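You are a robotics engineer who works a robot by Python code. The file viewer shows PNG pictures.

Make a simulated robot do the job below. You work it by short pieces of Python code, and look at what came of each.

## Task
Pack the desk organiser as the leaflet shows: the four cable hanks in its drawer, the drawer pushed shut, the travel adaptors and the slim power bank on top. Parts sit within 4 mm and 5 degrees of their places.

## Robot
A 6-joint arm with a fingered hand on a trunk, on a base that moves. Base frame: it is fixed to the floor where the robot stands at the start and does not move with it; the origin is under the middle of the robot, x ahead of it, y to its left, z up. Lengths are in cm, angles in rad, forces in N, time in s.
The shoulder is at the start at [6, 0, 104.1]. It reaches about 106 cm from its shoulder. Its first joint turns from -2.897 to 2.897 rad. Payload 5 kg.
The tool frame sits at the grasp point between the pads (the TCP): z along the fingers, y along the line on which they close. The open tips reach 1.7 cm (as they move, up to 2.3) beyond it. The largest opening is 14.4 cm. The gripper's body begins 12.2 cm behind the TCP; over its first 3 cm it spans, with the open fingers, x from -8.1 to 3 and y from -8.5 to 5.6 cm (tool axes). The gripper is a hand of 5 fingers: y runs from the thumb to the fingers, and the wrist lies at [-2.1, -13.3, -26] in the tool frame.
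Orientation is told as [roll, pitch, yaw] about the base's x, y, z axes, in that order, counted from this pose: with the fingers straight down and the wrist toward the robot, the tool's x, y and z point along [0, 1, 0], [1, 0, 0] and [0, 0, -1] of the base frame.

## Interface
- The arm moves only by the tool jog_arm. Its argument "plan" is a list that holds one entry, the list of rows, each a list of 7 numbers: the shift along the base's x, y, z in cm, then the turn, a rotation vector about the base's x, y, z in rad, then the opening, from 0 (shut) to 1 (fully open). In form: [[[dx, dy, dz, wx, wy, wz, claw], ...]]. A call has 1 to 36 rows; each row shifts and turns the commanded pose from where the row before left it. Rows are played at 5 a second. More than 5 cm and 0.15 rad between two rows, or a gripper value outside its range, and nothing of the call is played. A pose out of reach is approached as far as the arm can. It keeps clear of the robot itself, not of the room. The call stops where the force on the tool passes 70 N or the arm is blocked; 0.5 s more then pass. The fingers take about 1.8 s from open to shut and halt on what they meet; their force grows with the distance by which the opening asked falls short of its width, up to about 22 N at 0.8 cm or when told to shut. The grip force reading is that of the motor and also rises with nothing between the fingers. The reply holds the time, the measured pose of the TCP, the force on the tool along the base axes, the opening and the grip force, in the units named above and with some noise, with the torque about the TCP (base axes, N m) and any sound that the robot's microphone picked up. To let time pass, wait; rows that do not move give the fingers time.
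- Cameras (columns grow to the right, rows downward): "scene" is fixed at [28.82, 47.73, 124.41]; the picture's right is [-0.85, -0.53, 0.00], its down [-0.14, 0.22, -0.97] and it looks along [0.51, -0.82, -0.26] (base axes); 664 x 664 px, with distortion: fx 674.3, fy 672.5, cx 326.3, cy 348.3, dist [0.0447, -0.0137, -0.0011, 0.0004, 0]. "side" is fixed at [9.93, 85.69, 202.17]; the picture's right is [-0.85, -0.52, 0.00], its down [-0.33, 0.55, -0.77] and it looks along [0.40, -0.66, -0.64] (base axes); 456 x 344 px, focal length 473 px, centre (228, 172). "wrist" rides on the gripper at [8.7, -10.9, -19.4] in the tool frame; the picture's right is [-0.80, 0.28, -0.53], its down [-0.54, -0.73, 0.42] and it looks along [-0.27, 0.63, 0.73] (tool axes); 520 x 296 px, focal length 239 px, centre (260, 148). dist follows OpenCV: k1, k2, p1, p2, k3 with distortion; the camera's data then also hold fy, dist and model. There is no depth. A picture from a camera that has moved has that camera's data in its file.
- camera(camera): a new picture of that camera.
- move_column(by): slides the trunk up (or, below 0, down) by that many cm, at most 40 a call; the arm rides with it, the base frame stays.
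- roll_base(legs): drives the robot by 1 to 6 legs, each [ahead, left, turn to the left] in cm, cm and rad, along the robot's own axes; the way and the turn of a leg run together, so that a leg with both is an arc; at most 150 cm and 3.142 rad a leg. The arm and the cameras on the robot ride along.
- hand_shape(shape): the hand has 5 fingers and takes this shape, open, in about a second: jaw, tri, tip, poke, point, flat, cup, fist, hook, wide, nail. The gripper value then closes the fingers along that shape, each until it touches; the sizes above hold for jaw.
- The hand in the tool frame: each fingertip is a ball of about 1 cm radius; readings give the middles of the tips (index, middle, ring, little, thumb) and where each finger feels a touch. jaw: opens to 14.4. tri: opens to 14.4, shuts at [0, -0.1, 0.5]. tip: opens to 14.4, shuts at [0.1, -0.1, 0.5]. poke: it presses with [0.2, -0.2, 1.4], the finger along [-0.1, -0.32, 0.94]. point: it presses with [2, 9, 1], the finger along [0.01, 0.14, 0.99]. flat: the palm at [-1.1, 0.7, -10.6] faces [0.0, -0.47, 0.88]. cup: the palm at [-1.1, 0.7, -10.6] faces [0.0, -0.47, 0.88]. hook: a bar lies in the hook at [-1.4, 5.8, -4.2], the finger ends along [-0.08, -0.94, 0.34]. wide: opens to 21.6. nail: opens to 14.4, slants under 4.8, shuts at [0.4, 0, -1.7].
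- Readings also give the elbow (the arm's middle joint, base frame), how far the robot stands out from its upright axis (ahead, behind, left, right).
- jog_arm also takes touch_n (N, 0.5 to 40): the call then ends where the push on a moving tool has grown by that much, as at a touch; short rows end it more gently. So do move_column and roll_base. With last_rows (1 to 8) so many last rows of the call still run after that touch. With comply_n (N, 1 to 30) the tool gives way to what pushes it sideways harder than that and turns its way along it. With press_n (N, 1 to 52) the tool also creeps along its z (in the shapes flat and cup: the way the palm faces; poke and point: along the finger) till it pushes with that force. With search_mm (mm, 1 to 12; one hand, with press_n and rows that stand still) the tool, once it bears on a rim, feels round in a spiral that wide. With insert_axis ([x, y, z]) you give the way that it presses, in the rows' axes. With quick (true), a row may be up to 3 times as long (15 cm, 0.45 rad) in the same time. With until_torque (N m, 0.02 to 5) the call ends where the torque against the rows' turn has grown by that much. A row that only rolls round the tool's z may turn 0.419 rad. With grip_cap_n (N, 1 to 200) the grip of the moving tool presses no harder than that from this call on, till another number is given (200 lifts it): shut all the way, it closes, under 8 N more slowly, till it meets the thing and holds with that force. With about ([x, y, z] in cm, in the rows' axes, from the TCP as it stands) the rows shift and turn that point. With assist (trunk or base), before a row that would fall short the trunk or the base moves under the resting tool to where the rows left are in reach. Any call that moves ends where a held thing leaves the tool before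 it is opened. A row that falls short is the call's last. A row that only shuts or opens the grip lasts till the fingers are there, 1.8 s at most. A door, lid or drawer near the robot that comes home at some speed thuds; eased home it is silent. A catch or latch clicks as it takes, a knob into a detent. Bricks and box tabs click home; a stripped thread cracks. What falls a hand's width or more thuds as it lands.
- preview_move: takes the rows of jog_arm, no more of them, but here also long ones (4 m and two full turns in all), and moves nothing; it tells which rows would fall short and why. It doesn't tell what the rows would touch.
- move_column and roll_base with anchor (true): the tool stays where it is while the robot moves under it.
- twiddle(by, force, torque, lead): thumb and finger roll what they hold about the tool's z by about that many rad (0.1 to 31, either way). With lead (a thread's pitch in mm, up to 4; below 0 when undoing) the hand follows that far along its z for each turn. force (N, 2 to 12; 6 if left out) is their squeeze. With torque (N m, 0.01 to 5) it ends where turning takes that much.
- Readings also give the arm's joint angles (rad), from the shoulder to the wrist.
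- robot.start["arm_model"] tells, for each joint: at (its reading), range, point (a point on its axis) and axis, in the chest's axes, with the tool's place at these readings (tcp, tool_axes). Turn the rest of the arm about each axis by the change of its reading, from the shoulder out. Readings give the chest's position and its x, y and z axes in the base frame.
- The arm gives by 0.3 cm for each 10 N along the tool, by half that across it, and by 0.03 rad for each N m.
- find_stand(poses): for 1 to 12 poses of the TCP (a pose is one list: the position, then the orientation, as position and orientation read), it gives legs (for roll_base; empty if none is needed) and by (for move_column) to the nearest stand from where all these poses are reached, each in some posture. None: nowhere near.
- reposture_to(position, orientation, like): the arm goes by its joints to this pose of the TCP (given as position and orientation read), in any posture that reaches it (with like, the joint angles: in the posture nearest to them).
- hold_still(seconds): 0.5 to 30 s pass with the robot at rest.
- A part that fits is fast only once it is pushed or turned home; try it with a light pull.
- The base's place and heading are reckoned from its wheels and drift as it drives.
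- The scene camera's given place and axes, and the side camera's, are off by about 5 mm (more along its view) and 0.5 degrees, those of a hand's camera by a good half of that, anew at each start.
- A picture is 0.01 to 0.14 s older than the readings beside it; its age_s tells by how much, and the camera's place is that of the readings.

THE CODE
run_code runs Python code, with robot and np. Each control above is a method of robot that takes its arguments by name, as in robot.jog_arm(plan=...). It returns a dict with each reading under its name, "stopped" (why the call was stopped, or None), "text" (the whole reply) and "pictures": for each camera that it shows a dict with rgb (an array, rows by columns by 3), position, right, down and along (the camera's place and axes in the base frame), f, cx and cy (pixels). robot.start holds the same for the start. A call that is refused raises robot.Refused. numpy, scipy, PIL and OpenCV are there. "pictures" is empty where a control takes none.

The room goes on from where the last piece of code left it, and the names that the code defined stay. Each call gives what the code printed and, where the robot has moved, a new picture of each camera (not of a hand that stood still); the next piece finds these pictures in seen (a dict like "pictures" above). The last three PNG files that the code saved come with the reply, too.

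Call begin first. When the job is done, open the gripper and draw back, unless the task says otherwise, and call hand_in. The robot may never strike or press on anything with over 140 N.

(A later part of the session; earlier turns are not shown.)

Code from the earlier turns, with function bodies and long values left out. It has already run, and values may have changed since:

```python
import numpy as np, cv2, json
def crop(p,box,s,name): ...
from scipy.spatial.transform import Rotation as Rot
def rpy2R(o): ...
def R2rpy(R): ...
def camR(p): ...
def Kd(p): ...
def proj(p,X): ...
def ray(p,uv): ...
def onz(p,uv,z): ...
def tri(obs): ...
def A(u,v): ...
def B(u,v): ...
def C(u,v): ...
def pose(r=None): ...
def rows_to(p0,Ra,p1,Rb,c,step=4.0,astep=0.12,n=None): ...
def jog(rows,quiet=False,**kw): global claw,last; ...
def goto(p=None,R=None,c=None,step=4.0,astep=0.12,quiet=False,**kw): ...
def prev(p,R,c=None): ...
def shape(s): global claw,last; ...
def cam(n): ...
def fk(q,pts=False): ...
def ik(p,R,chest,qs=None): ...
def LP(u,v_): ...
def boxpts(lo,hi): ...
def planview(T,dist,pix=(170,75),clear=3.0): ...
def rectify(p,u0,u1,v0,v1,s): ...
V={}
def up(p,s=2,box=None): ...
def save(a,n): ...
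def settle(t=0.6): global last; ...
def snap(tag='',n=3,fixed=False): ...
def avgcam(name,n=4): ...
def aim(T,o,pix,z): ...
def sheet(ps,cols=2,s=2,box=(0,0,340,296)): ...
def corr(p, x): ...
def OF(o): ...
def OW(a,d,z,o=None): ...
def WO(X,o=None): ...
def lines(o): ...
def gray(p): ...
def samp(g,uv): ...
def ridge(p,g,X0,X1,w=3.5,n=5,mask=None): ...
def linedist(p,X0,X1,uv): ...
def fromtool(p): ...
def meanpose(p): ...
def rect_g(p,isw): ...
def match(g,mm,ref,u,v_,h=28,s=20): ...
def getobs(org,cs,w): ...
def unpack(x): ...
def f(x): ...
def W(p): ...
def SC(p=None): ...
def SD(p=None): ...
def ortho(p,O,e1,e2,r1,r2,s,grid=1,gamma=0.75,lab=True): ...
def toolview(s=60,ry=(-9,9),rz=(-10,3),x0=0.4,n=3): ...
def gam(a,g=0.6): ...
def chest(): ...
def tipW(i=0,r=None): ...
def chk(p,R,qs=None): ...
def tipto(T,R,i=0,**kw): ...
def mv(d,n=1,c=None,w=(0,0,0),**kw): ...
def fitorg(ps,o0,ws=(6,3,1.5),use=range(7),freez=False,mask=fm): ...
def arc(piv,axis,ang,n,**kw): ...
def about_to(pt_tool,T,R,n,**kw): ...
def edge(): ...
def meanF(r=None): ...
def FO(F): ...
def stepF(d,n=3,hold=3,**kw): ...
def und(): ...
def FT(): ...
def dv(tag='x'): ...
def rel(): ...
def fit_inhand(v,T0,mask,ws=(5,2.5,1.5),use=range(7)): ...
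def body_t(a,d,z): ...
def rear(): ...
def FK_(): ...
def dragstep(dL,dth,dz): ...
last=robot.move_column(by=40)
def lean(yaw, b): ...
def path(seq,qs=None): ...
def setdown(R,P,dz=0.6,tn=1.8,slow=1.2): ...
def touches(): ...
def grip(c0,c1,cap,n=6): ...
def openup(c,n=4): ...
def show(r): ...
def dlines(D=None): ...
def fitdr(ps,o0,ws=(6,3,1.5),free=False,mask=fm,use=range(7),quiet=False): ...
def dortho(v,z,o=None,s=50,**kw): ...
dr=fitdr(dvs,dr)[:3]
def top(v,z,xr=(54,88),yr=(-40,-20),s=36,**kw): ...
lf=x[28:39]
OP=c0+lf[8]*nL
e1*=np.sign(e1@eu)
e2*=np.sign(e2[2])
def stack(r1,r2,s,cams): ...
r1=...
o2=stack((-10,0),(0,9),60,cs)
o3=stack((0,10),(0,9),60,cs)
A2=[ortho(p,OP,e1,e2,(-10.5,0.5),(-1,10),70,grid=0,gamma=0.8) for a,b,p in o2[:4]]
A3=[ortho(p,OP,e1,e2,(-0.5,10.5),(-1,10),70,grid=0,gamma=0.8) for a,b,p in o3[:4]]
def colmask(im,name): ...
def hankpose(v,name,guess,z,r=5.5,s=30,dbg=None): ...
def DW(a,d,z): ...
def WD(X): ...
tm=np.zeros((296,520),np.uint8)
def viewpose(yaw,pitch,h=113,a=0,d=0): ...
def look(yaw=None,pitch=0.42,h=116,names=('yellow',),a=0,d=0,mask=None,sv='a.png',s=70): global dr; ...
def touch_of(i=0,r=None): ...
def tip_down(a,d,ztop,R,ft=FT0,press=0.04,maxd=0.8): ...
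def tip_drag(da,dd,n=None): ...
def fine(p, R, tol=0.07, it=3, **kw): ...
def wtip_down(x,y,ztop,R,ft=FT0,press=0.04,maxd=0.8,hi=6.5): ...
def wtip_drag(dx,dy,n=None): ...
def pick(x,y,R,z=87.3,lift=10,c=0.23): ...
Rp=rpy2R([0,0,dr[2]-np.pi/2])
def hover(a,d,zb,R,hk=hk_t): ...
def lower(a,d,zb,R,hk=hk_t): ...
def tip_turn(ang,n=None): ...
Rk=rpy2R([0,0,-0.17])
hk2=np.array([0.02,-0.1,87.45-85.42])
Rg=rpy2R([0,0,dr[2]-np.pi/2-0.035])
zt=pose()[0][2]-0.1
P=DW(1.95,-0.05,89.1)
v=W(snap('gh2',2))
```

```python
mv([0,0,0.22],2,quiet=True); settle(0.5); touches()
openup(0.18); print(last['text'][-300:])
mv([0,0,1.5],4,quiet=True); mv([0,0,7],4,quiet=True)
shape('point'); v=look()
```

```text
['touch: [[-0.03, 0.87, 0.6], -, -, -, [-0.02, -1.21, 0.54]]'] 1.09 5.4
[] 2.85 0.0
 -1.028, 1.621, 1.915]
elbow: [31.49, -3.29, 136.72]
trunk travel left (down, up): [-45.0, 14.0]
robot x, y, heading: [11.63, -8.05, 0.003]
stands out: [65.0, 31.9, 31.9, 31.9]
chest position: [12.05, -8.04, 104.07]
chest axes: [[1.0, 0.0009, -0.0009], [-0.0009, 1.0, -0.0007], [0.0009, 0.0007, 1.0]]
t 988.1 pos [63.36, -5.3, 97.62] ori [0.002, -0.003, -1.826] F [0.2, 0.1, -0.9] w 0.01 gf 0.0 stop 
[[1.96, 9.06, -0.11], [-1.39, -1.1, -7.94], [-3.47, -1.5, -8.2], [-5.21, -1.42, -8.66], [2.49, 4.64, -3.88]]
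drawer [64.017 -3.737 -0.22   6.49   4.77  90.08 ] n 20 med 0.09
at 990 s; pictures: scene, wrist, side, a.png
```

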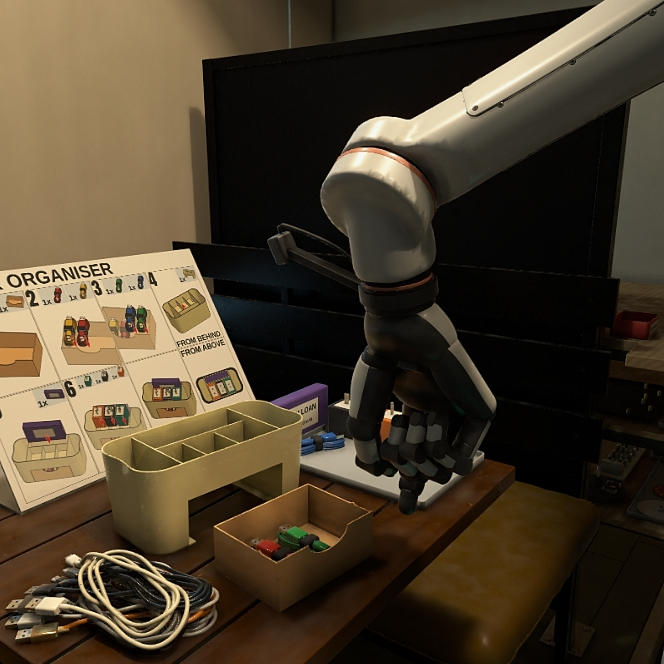

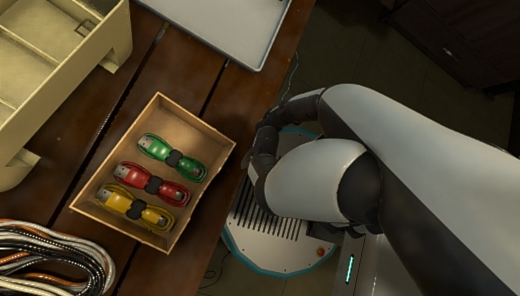

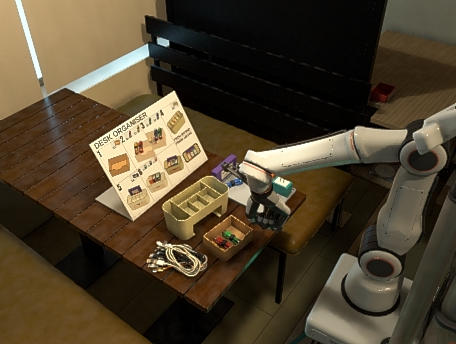

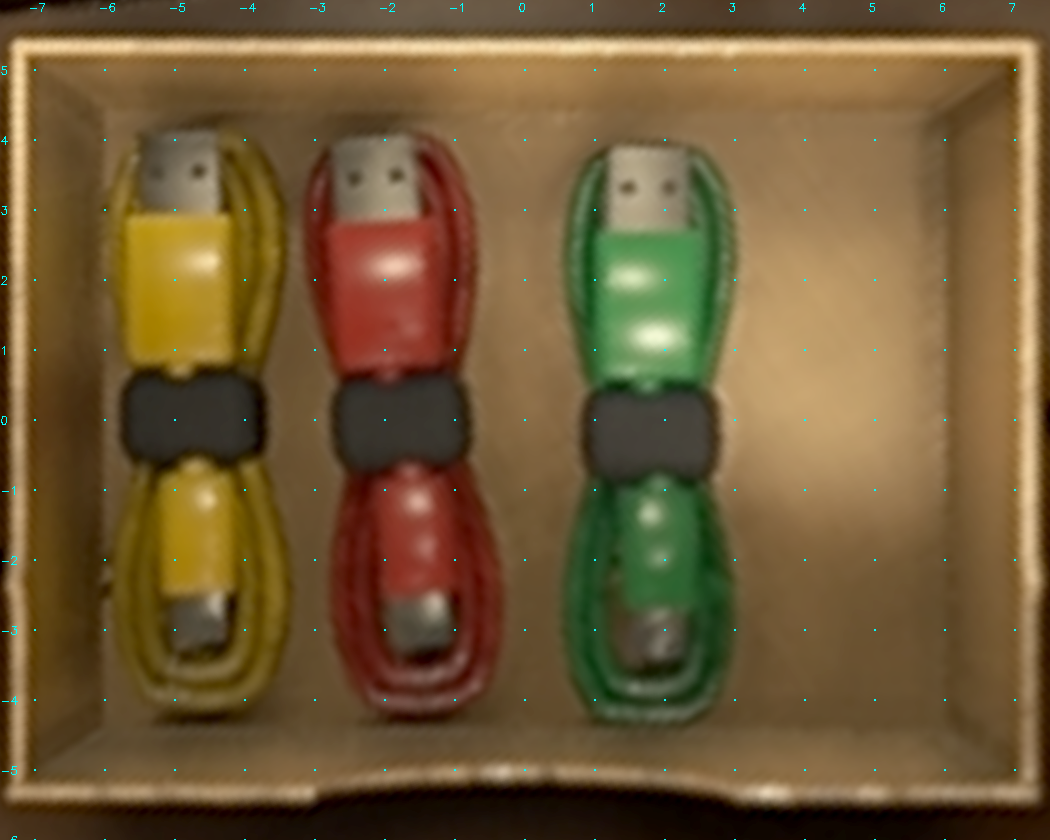

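```python
Rp=rpy2R([0,0,dr[2]-np.pi/2])
goto([*pose()[0][:2],96],quiet=True)
tip_down(1.6,-0.15,87.2,Rp)
tip_drag(3.02,0.2)
mv([0,0,6],4,quiet=True)
tip_down(-1.8,1.7,87.15,Rp)
tip_drag(0.42,0.0)
mv([0,0,8],4,quiet=True)
v=look()
```

```text
tip [ 1.561 -0.328 87.962] [1.87, 8.88, 0.87] [-0.04  0.14  1.11]
   [ 2.268 -0.282 88.156] True [0.15 0.24 0.62]
   [ 3.328 -0.085 88.126] True [-0.17 -0.18  1.37]
   [ 3.764  0.01  88.117] True [-0.19  0.25  0.75]
   [ 4.63  -0.091 88.124] True [-0.19  0.11  1.87]
tip [-1.814  1.745 88.16 ] [1.97, 8.89, 0.96] [-0.06 -0.14  0.51]
   [-1.385  1.589 88.05 ] False [-0.24 -0.04  0.66]
drawer [63.897 -3.746 -0.223  6.49   4.77  90.08 ] n 20 med 0.1
at 1033 s; pictures: scene, wrist, side, a.png
```

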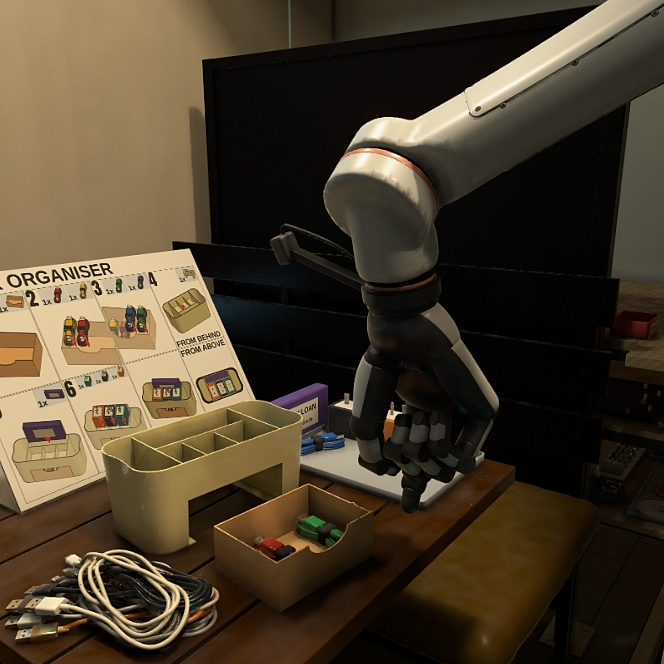

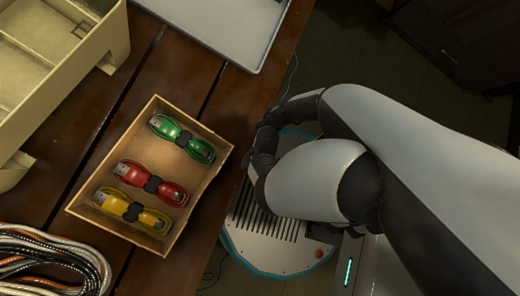

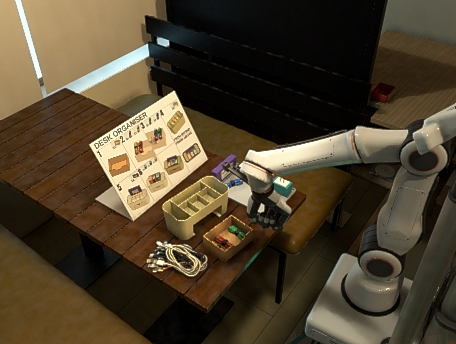

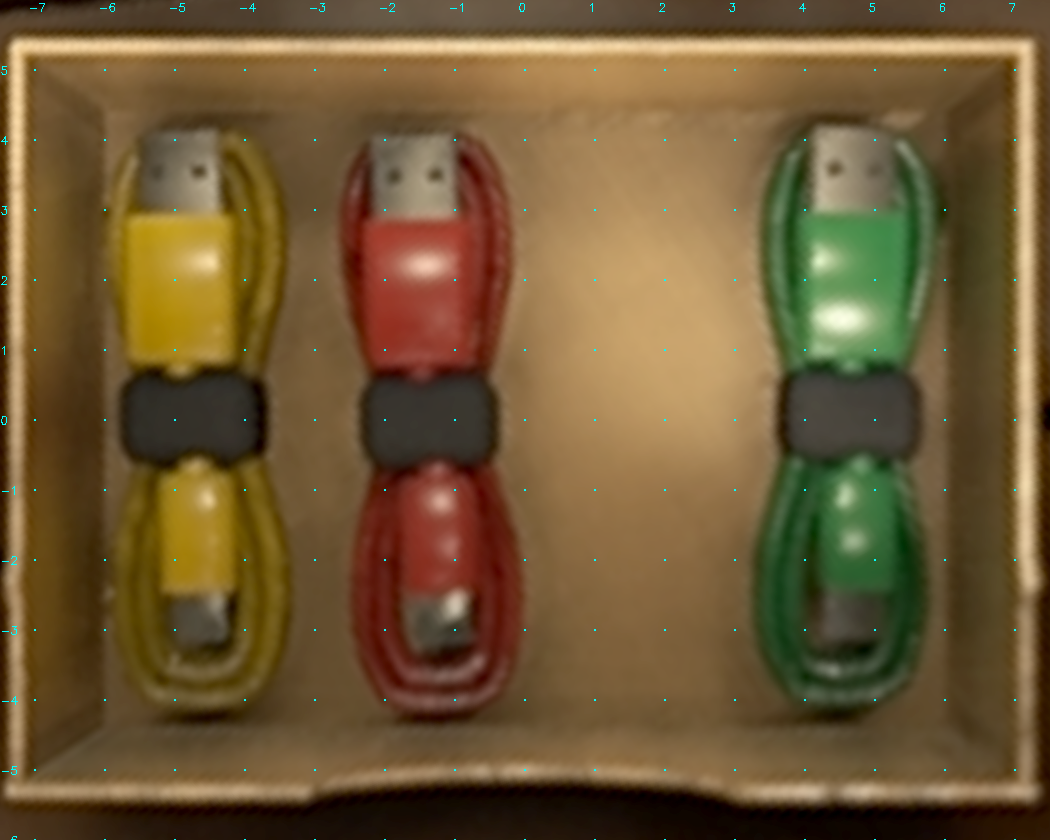

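```python
goto([*pose()[0][:2],96],quiet=True)
tip_down(-1.25,-1.4,87.1,Rp)
tip_drag(-0.33,0.0)
mv([0,0,8],4,quiet=True)
v=look()
Rb=rpy2R([0,0,dr[2]+np.pi/2])
print([ (j['range']) for j in robot.start['arm_model']['joints']] if 'joints' in robot.start['arm_model'] else robot.start['arm_model'])
q=path([pose(),([66,-20,100],rpy2R([0,0,-0.5])),([72,-26,97],rpy2R([0,0,-0.5])),([68,-15,100],rpy2R([0,0,0.4])),(DW(1.5,0,100),Rb),(DW(1.5,0,89.2),Rb)])
```

```text
tip [-1.377 -1.451 88.131] [1.97, 8.89, 0.86] [0.26 0.07 1.61]
   [-1.733 -1.535 87.982] True [ 0.44 -0.04  1.59]
drawer [63.955 -3.729 -0.224  6.49   4.77  90.08 ] n 20 med 0.05
{'at': [0.64525, -0.3927, 0.0, 1.94918, 0.06772, 1.27409, -1.10357], 'range': [[-2.86234, 2.86234], [-1.46608, 2.05949], [0.0, 0.0], [0.03491, 2.56563], [-2.86234, 2.86234], [-2.86234, 2.86234], [-3.00197, 3.00197]], 'point': [[5.99, -0.01, -17.14], [5.98, -0.01, 0.03], [2.74, 2.43, 9.83], [-1.95, 5.95, 34.2], [8.5, -1.91, 38.31], [30.78, -18.68, 38.71], [35.0, -18.68, 33.12]], 'axis': [[0.0001, 0.0001, -1.0], [0.6013, 0.799, 0.0002], [0.0, 0.0, 0.0], [0.6013, 0.799, 0.0002], [0.7989, -0.6013, 0.0144], [0.9184, 0.39, 0.0659], [0.6019, 0.0, -0.7985]], 'slides': [False, False, False, False, False, False, False], 'tcp': [44.12, -16.55, 12.69], 'tool_axes': [[0.0, 1.0, 0.0], [1.0, 0.0, 0.0001], [0.0001, 0.0, -1.0]]}
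[55.09 -4.02 93.93] [ 0.01  0.41 -1.79] [-0.18 -0.17  2.24 -0.63  1.37  1.69] err 0.00
[ 66. -20. 100.] [ 0.   0.  -0.5] [ 0.21 -0.19  2.19 -0.51  0.63  0.38] err 0.00
[ 72. -26.  97.] [ 0.   0.  -0.5] [ 0.31  0.05  2.03 -0.39  0.52  0.26] err 0.00
[ 68. -15. 100.] [0.  0.  0.4] [ 0.35 -0.05  2.05  0.42  0.87 -1.37] err 0.00
[ 63.62  -5.19 100.  ] [0.   0.   1.35] [ 0.23  0.08  1.9   0.26  1.48 -2.26] err 0.00
[63.62 -5.19 89.2 ] [0.   0.   1.35] [ 0.23  0.22  2.03  0.42  1.24 -2.37] err 0.00
at 1053 s; pictures: scene, wrist, side, a.png
```

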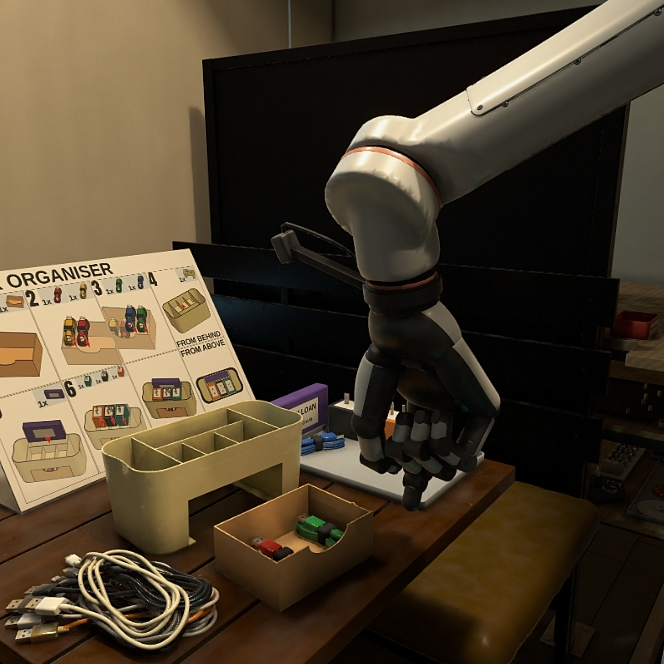

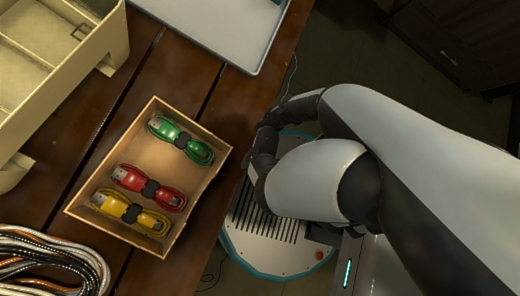

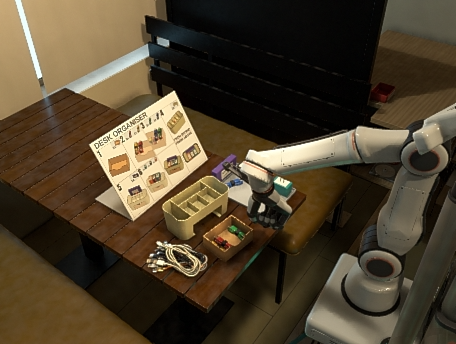

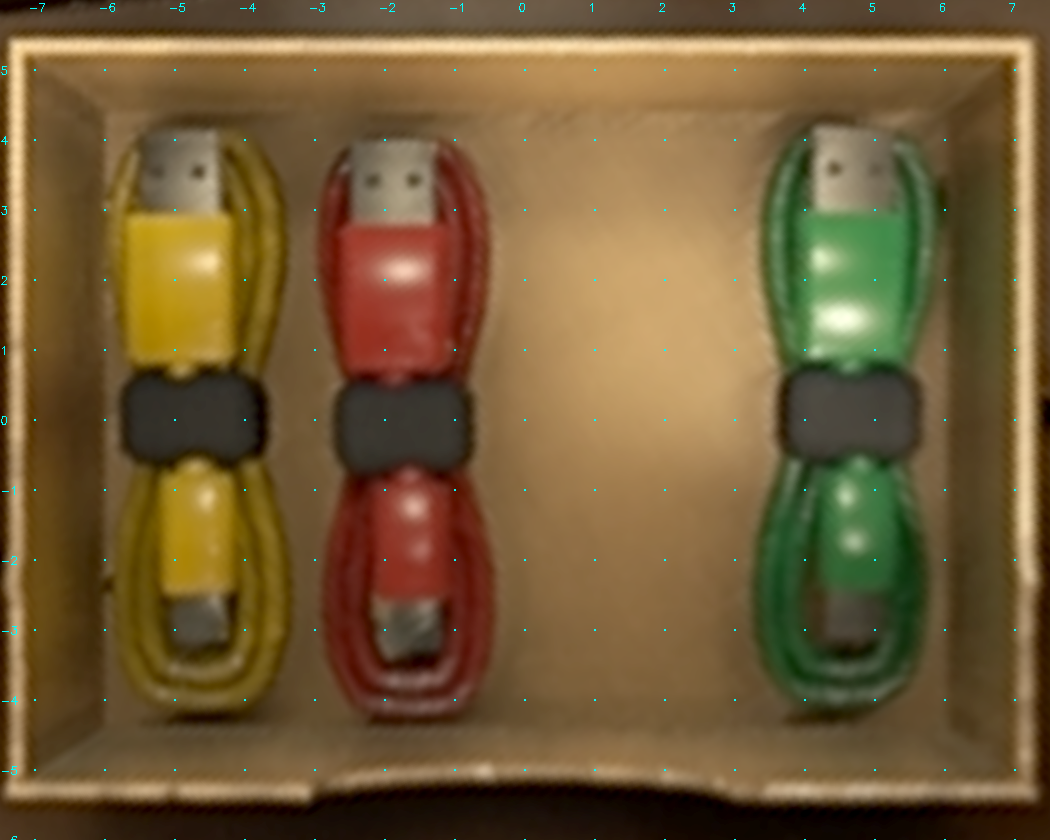

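```python
Rq=rpy2R([0,0,-0.8])
goto([*pose()[0][:2],99],quiet=True); goto([66,-20,101],Rq,quiet=True)
wtip_down(77.35,-28.6,87.35,Rq,hi=9); wtip_drag(-5.5,2.4,n=5); mv([0,0,10],4,quiet=True)
goto([70,-26,102],rpy2R([0,0,-0.54]),quiet=True); shape('tip'); v=W(snap('b0',4))
print(hankpose(v,'blue',(72,-26.2),86.6))
save(top(v,87.3,xr=(62,86),yr=(-40,-19),s=40),'a.png')
```

```text
tip [ 77.324 -28.581  88.192] [1.99, 8.87, 0.87] [0.28 0.13 1.26]
   [ 76.097 -27.959  88.189] [True, False, False, False, False] [0.04 0.31 1.83]
   [ 75.096 -27.462  88.31 ] [True, False, False, False, False] [-0.1  -0.24  1.05]
   [ 73.901 -27.122  88.151] [True, False, False, False, False] [ 0.27 -0.25  1.53]
   [ 72.656 -26.46   88.16 ] [True, False, False, False, False] [-0.03 -0.33  1.21]
   [ 71.725 -26.     88.245] [True, False, False, False, False] [ 0.15 -0.21  1.39]
t 1091.1 pos [70.12, -25.88, 101.77] ori [0.001, 0.002, -0.545] F [-0.2, -0.5, 0.0] w 13.39 gf 0.0 stop 
[[0.14, 7.53, 0.65], [-1.35, -0.59, -6.89], [-3.51, -1.09, -8.05], [-5.23, -1.34, -8.98], [0.12, -7.85, 0.4]]
[ 71.919 -26.024   1.025   8.057   2.56 ]
at 1092 s; pictures: scene, wrist, side, a.png
```

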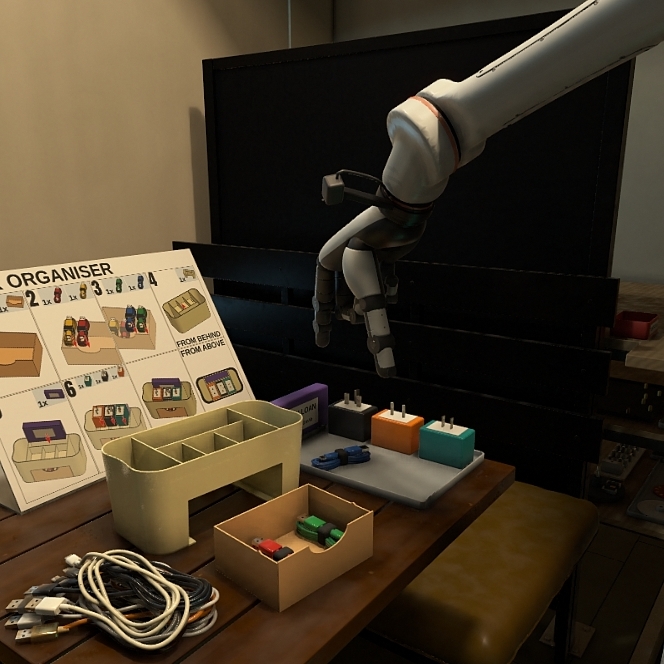

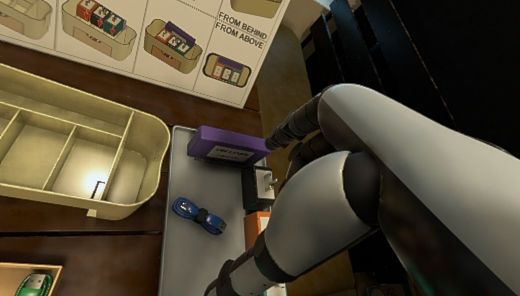

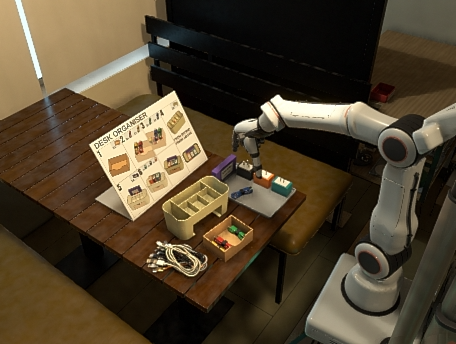

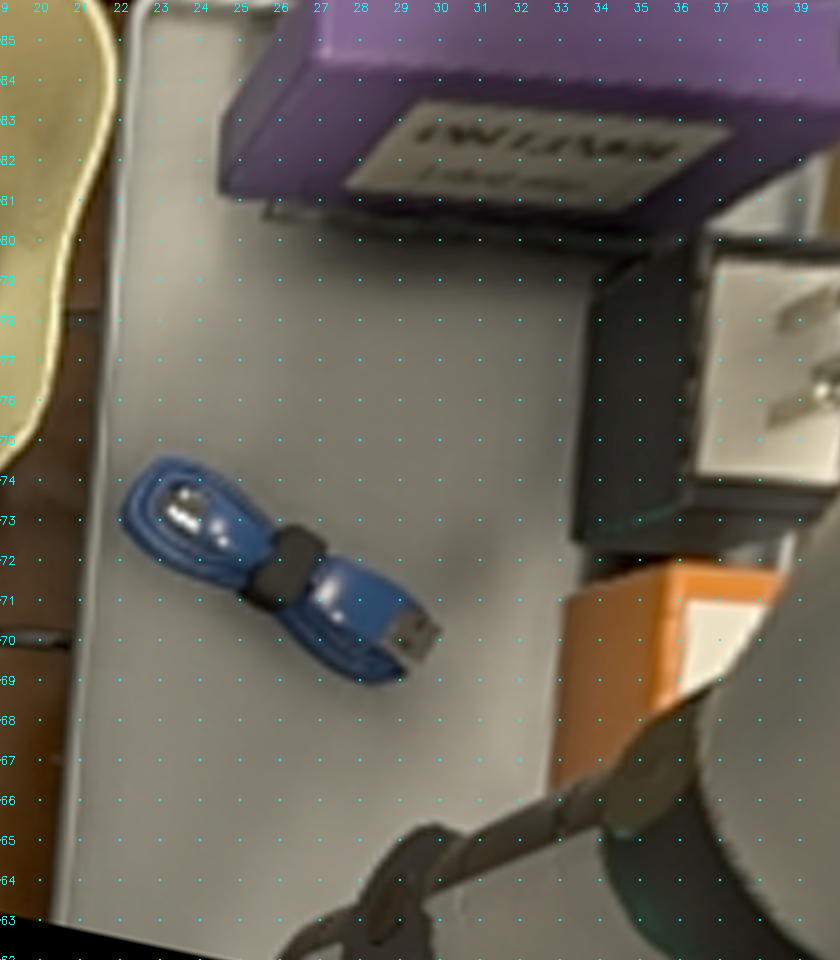

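```python
openup(0.23,8)
Rk=rpy2R([0,0,-0.56])
gp=pick(71.95,-26.25,Rk,z=87.32,lift=13)
hk2=np.array([0.02,-0.12,87.35-85.42])
Rb=rpy2R([0,0,dr[2]+np.pi/2-0.03])
goto([66,-17,100.5],rpy2R([0,0,0.4]),step=2.5,astep=0.1,quiet=True)
goto(hover(1.57,0,98.5,Rb,hk2),Rb,step=2.5,astep=0.1,quiet=True)
goto(hover(1.57,0,91,Rb,hk2),Rb,step=2,quiet=True,touch_n=3); print(fine(hover(1.57,0,90.8,Rb,hk2),Rb))
v=W(snap('bh',4)); o=fitdr([v],dr,mask=tm,ws=(5,3,1.5)); touches()
zt=pose()[0][2]-0.0
save(np.hstack([dortho(v,zt,s=45),dortho(v,87.2,s=45)]),'a.png'); print(WD(pose()[0]))
```

```text
[] 3.41 0.0
err [ 0.077  0.01  -0.04 ] [-0.08  0.2   0.04]
[] 3.41 0.0
['touch: [[0.16, 0.94, 0.6], -, -, -, [0.1, -1.23, 0.4]]'] 1.71 4.8
[-0.14  0.11 -0.09] [[0.15, 1.65, 0.58], [-1.12, -0.42, -8.09], [-3.68, -0.66, -9.11], [-5.19, -0.89, -9.77], [0.0, -2.14, 0.4]]
['touch: [[0.08, 0.88, 0.63], -, -, -, [0.1, -1.17, 0.5]]'] 1.56 5.1
[-0.13 -0.26  0.14]
[-0.006 -0.051 -0.06 ]
drawer [64.012 -3.645 -0.223  6.49   4.77  90.08 ] n 9 med 0.02
['touch: [[0.09, 0.93, 0.62], -, -, -, [0.14, -1.17, 0.39]]'] 1.61 4.6
[ 1.504  0.019 92.67 ]
at 1131 s; pictures: scene, wrist, side, a.png
```

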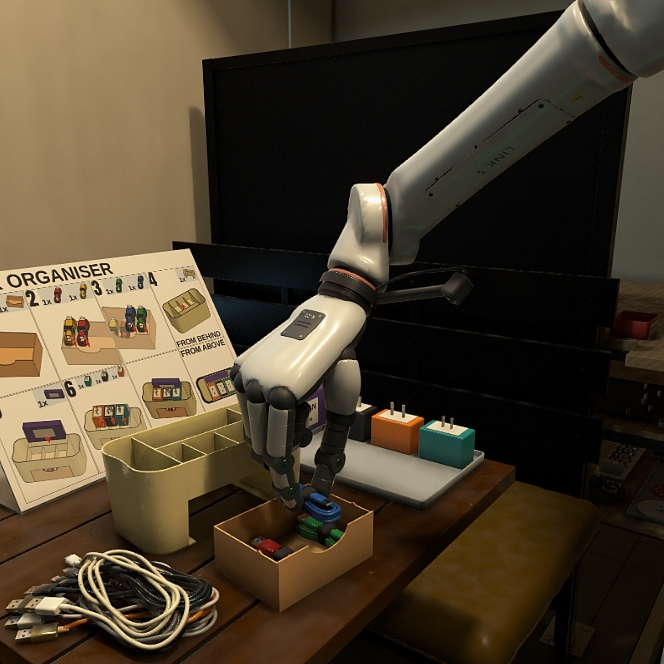

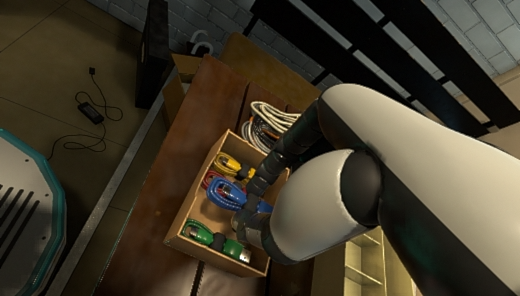

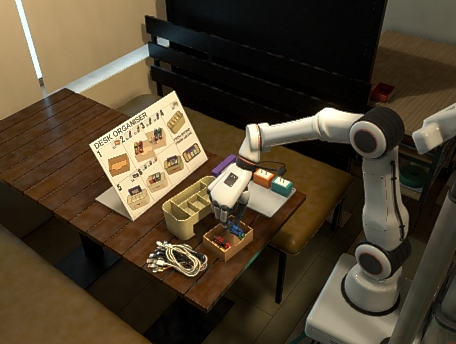

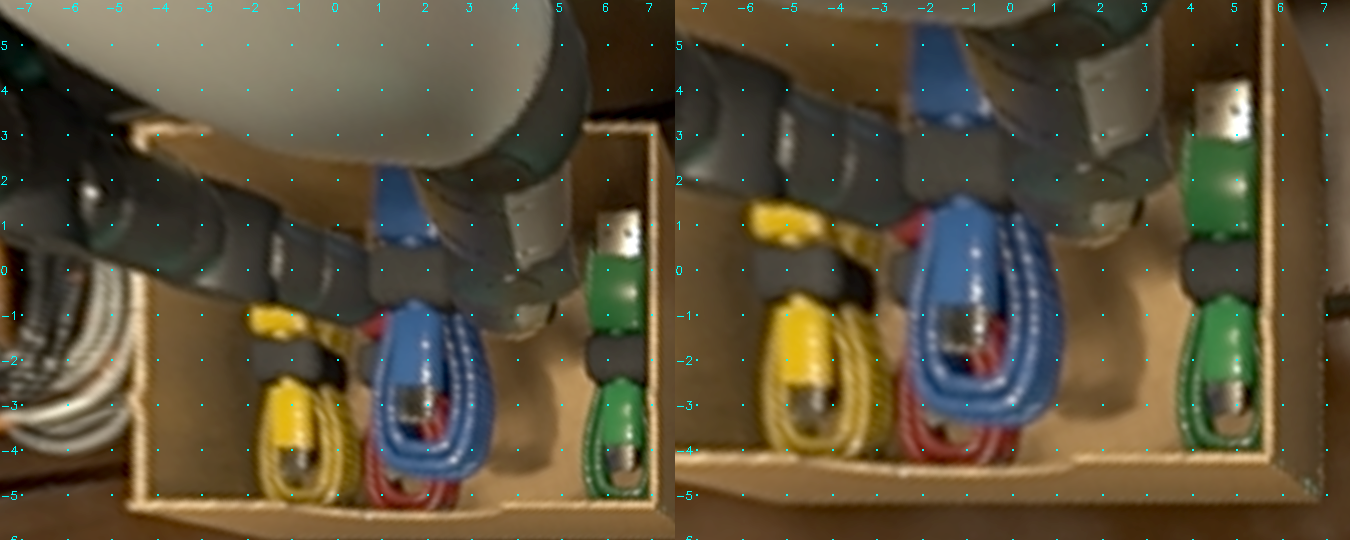

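```python
P=DW(1.40,0.08,89.4)
r=goto(P,Rb,step=0.5,quiet=True,touch_n=2.2); settle(0.8); print(WD(pose()[0]),meanF()); touches()
print(fine(P-[0,0,0.15],Rb,tol=0.08,it=2)); F=meanF(); print(WD(pose()[0]),F); touches()
v=W(snap('bh2',3)); o=fitdr([v],dr,mask=tm,ws=(5,3,1.5)); save(np.hstack([dortho(v,pose()[0][2],s=45),dortho(v,87.2,s=45)]),'a.png')
```

```text
[ 1.304  0.22  89.34 ] [-0.23  0.05  0.09]
['touch: [[0.05, 0.87, 0.61], -, -, -, [0.01, -1.22, 0.42]]'] 1.63 5.2
[-0.002  0.062  0.04 ]
[ 1.34   0.064 89.29 ] [ 0.04 -0.27 -0.43]
['touch: [[0.08, 0.89, 0.59], -, -, -, [0.06, -1.22, 0.33]]'] 1.63 4.7
drawer [64.09  -3.571 -0.222  6.49   4.77  90.08 ] n 5 med 0.0
at 1137 s; pictures: scene, wrist, side, a.png
```

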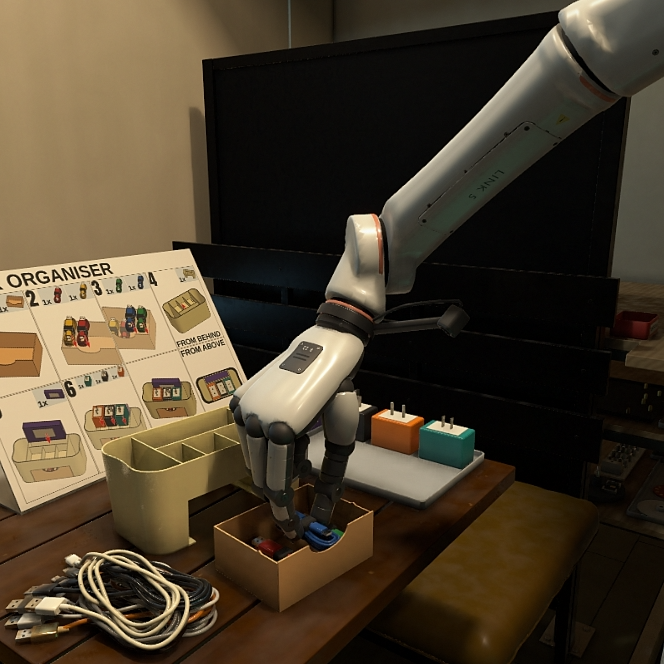

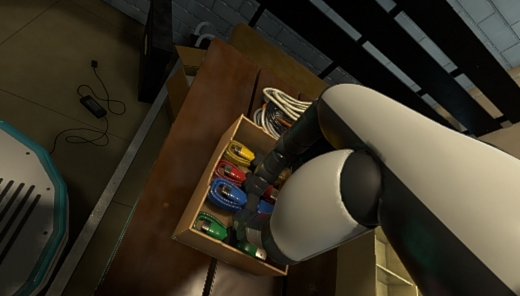

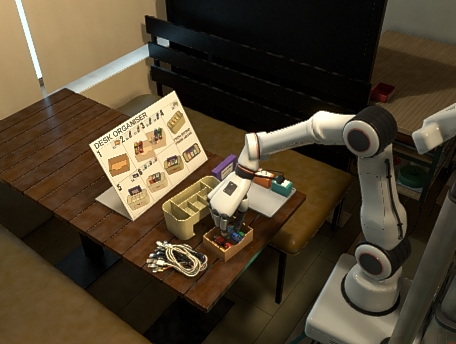

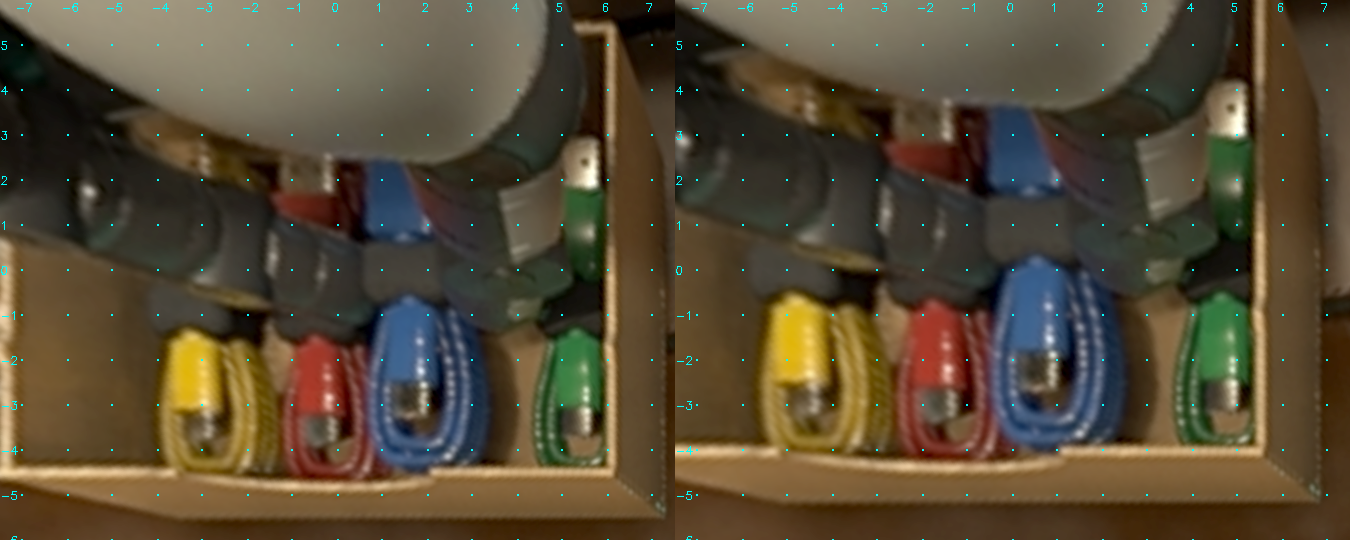

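```python
mv([0,0,-0.1],2,quiet=True); settle(0.8); print(meanF()); touches()
openup(0.17)
mv([0,0,1.5],4,quiet=True); mv([0,0,9],4,quiet=True)
goto([64,-8,102],rpy2R([0,0,-0.2]),step=3,astep=0.12,quiet=True)
shape('point'); v=look()
```

```text
[-0.03  0.08 -0.16]
['touch: [[0.12, 0.89, 0.66], -, -, -, [0.06, -1.14, 0.39]]'] 1.63 5.3
[] 2.29 0.0
t 1148.2 pos [64.05, -8.03, 102.1] ori [-0.005, 0.001, -0.199] F [-0.1, -0.5, -0.4] w 0.01 gf 0.0 stop 
[[1.95, 9.08, -0.04], [-1.32, -1.06, -7.88], [-3.53, -1.44, -8.49], [-5.29, -1.59, -8.64], [2.63, 4.74, -3.9]]
drawer [64.006 -3.704 -0.224  6.49   4.77  90.08 ] n 20 med 0.0
at 1153 s; pictures: scene, wrist, side, a.png
```

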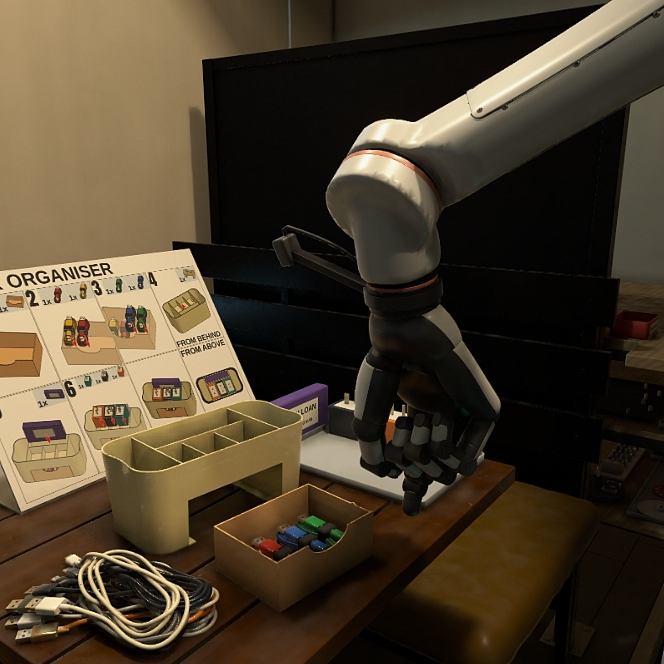

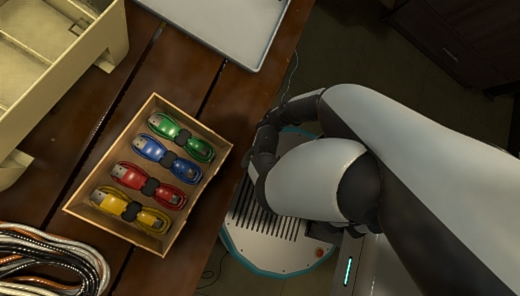

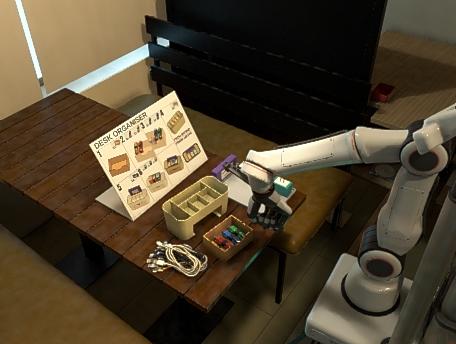

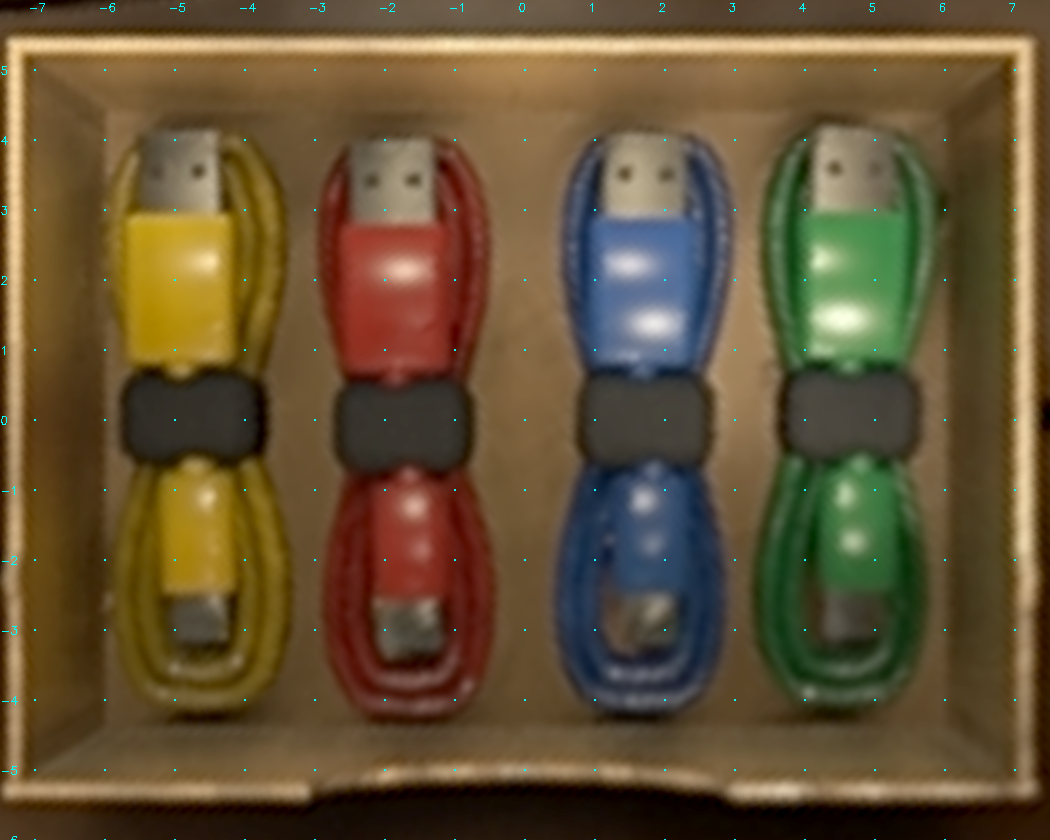

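```python
for k in ['o1','o2','o3','c0','c1','c2','c3','c4','c5','c6','c7','t1','t2']:
    p=V[k]; print(k,np.round(p['position'],1),np.round(p['along'],2),p['pose'][0],R2rpy(p['pose'][1]).round(2))
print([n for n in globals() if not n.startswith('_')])
ims=[V[k]['rgb'] for k in ['c0','c1','c2','c3','c4','c5','c6','c7']]
save(np.vstack([np.hstack(ims[i:i+2]) for i in range(0,8,2)]),'a.png')
```

```text
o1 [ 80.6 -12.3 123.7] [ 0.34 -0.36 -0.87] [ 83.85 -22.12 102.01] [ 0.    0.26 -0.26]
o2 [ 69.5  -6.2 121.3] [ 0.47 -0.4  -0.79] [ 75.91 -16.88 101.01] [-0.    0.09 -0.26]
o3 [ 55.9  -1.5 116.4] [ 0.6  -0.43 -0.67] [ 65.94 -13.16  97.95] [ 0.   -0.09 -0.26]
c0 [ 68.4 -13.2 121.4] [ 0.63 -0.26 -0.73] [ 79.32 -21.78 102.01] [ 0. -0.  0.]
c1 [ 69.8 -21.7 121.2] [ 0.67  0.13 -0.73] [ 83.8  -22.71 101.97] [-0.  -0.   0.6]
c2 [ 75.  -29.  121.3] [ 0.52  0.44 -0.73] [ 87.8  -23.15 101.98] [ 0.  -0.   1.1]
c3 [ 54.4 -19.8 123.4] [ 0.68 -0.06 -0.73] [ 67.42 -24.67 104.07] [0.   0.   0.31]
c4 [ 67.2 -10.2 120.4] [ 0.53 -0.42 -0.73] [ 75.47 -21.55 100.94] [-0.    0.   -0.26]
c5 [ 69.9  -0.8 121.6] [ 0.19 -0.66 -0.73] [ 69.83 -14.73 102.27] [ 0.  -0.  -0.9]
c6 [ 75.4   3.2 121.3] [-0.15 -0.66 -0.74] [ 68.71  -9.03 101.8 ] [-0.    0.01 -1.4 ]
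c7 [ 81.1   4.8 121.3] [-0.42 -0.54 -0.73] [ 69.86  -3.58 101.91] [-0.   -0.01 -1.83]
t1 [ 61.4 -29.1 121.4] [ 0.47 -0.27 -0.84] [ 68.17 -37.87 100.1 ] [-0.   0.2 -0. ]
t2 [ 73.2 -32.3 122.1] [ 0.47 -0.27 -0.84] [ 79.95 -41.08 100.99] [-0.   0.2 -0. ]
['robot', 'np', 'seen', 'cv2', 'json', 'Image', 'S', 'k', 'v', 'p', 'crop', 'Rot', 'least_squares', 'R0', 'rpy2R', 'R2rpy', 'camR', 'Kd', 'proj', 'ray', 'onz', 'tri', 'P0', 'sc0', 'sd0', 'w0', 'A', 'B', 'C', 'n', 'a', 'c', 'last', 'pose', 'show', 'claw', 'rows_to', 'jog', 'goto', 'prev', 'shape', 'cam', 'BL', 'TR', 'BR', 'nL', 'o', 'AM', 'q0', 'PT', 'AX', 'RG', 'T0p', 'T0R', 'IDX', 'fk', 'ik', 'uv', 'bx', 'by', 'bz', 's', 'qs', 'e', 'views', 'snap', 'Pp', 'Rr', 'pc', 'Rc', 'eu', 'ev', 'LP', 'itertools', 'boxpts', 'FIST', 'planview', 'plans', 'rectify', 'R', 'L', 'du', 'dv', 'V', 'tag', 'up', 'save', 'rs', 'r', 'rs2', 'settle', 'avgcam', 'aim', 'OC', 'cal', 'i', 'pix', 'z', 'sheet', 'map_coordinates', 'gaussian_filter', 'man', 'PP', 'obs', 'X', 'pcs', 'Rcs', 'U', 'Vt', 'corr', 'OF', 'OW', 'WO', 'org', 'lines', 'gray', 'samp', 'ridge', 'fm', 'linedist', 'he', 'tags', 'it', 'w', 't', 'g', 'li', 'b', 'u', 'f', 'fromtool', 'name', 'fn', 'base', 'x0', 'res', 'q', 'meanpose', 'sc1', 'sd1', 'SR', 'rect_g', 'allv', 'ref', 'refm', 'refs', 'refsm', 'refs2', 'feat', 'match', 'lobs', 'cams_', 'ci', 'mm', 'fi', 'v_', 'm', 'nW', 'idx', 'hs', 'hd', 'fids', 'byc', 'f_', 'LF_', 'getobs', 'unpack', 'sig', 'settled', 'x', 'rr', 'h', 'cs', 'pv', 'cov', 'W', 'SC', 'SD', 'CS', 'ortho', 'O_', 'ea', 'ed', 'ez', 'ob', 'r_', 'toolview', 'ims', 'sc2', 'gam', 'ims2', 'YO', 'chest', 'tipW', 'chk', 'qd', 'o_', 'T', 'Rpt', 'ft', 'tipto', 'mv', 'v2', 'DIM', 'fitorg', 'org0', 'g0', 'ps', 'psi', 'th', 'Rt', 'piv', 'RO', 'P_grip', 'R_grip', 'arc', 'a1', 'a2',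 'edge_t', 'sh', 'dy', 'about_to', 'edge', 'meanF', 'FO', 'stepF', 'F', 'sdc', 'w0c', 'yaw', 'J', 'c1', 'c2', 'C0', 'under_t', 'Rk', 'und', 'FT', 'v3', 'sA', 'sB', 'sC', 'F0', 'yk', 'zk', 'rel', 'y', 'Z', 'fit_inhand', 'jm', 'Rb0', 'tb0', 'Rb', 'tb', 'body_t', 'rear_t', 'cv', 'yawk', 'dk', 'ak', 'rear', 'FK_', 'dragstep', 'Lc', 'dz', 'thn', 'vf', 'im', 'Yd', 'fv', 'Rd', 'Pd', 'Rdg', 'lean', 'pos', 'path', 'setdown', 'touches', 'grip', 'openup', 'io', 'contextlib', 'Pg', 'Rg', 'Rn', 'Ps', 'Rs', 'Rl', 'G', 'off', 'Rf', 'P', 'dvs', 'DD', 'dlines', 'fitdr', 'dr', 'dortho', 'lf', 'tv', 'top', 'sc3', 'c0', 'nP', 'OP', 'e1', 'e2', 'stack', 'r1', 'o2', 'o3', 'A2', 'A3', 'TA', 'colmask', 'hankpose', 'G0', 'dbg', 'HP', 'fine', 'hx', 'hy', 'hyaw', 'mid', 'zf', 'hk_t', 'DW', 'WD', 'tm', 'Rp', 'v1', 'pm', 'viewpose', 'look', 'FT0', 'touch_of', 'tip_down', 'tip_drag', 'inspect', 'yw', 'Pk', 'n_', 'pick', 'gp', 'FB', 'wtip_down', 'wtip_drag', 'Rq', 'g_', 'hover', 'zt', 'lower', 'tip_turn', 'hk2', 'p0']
at 1153 s; pictures: a.png
```

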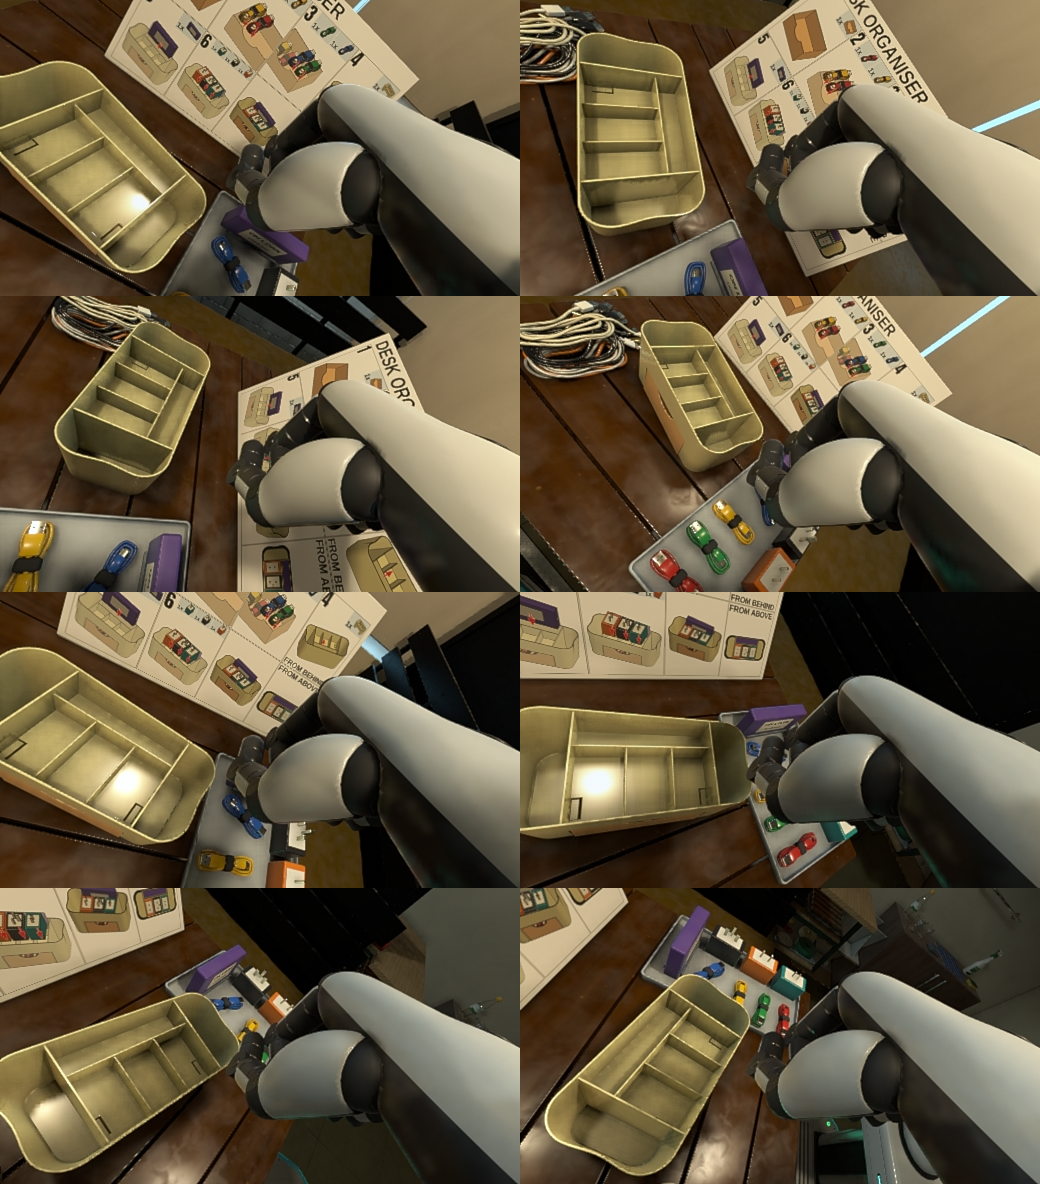

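```python
print(len(lf),type(lf)); print(OP,e1,e2)
try:
    print(np.shape(A2),np.shape(A3),r1)
except Exception as e: print(e)
for k,x in [('o2',o2),('o3',o3)]:
    print(k,np.shape(x))
```

```text
11 <class 'numpy.ndarray'>
[102.619 -16.555  98.128] [-0.079 -0.997  0.   ] [ 0.497 -0.039  0.867]
(4, 770, 770, 3) (4, 770, 770, 3) (0, 10)
o2 (23, 3)
o3 (23, 3)
at 1153 s; pictures: none, as the robot has not moved
```

```python
save(np.hstack([A2[0],A3[0]]).astype(np.uint8),'a.png')
cands=[W(k) for k in V if V[k]['rgb'].shape[0]==296]
def best(r1,r2,s,k=2):
    o=[t for t in stack(r1,r2,s,cands) if t[1]][:k]; print([(round(t[0],1),t[2]['tag']) for t in o])
    return [ortho(t[2],OP,e1,e2,r1,r2,s,grid=0,gamma=1) for t in o]
save(ortho(SC(),OP,e1,e2,(-22,22),(-16,16),24,grid=2,gamma=1),'b.png')
```

```text
at 1153 s; pictures: a.png, b.png
```

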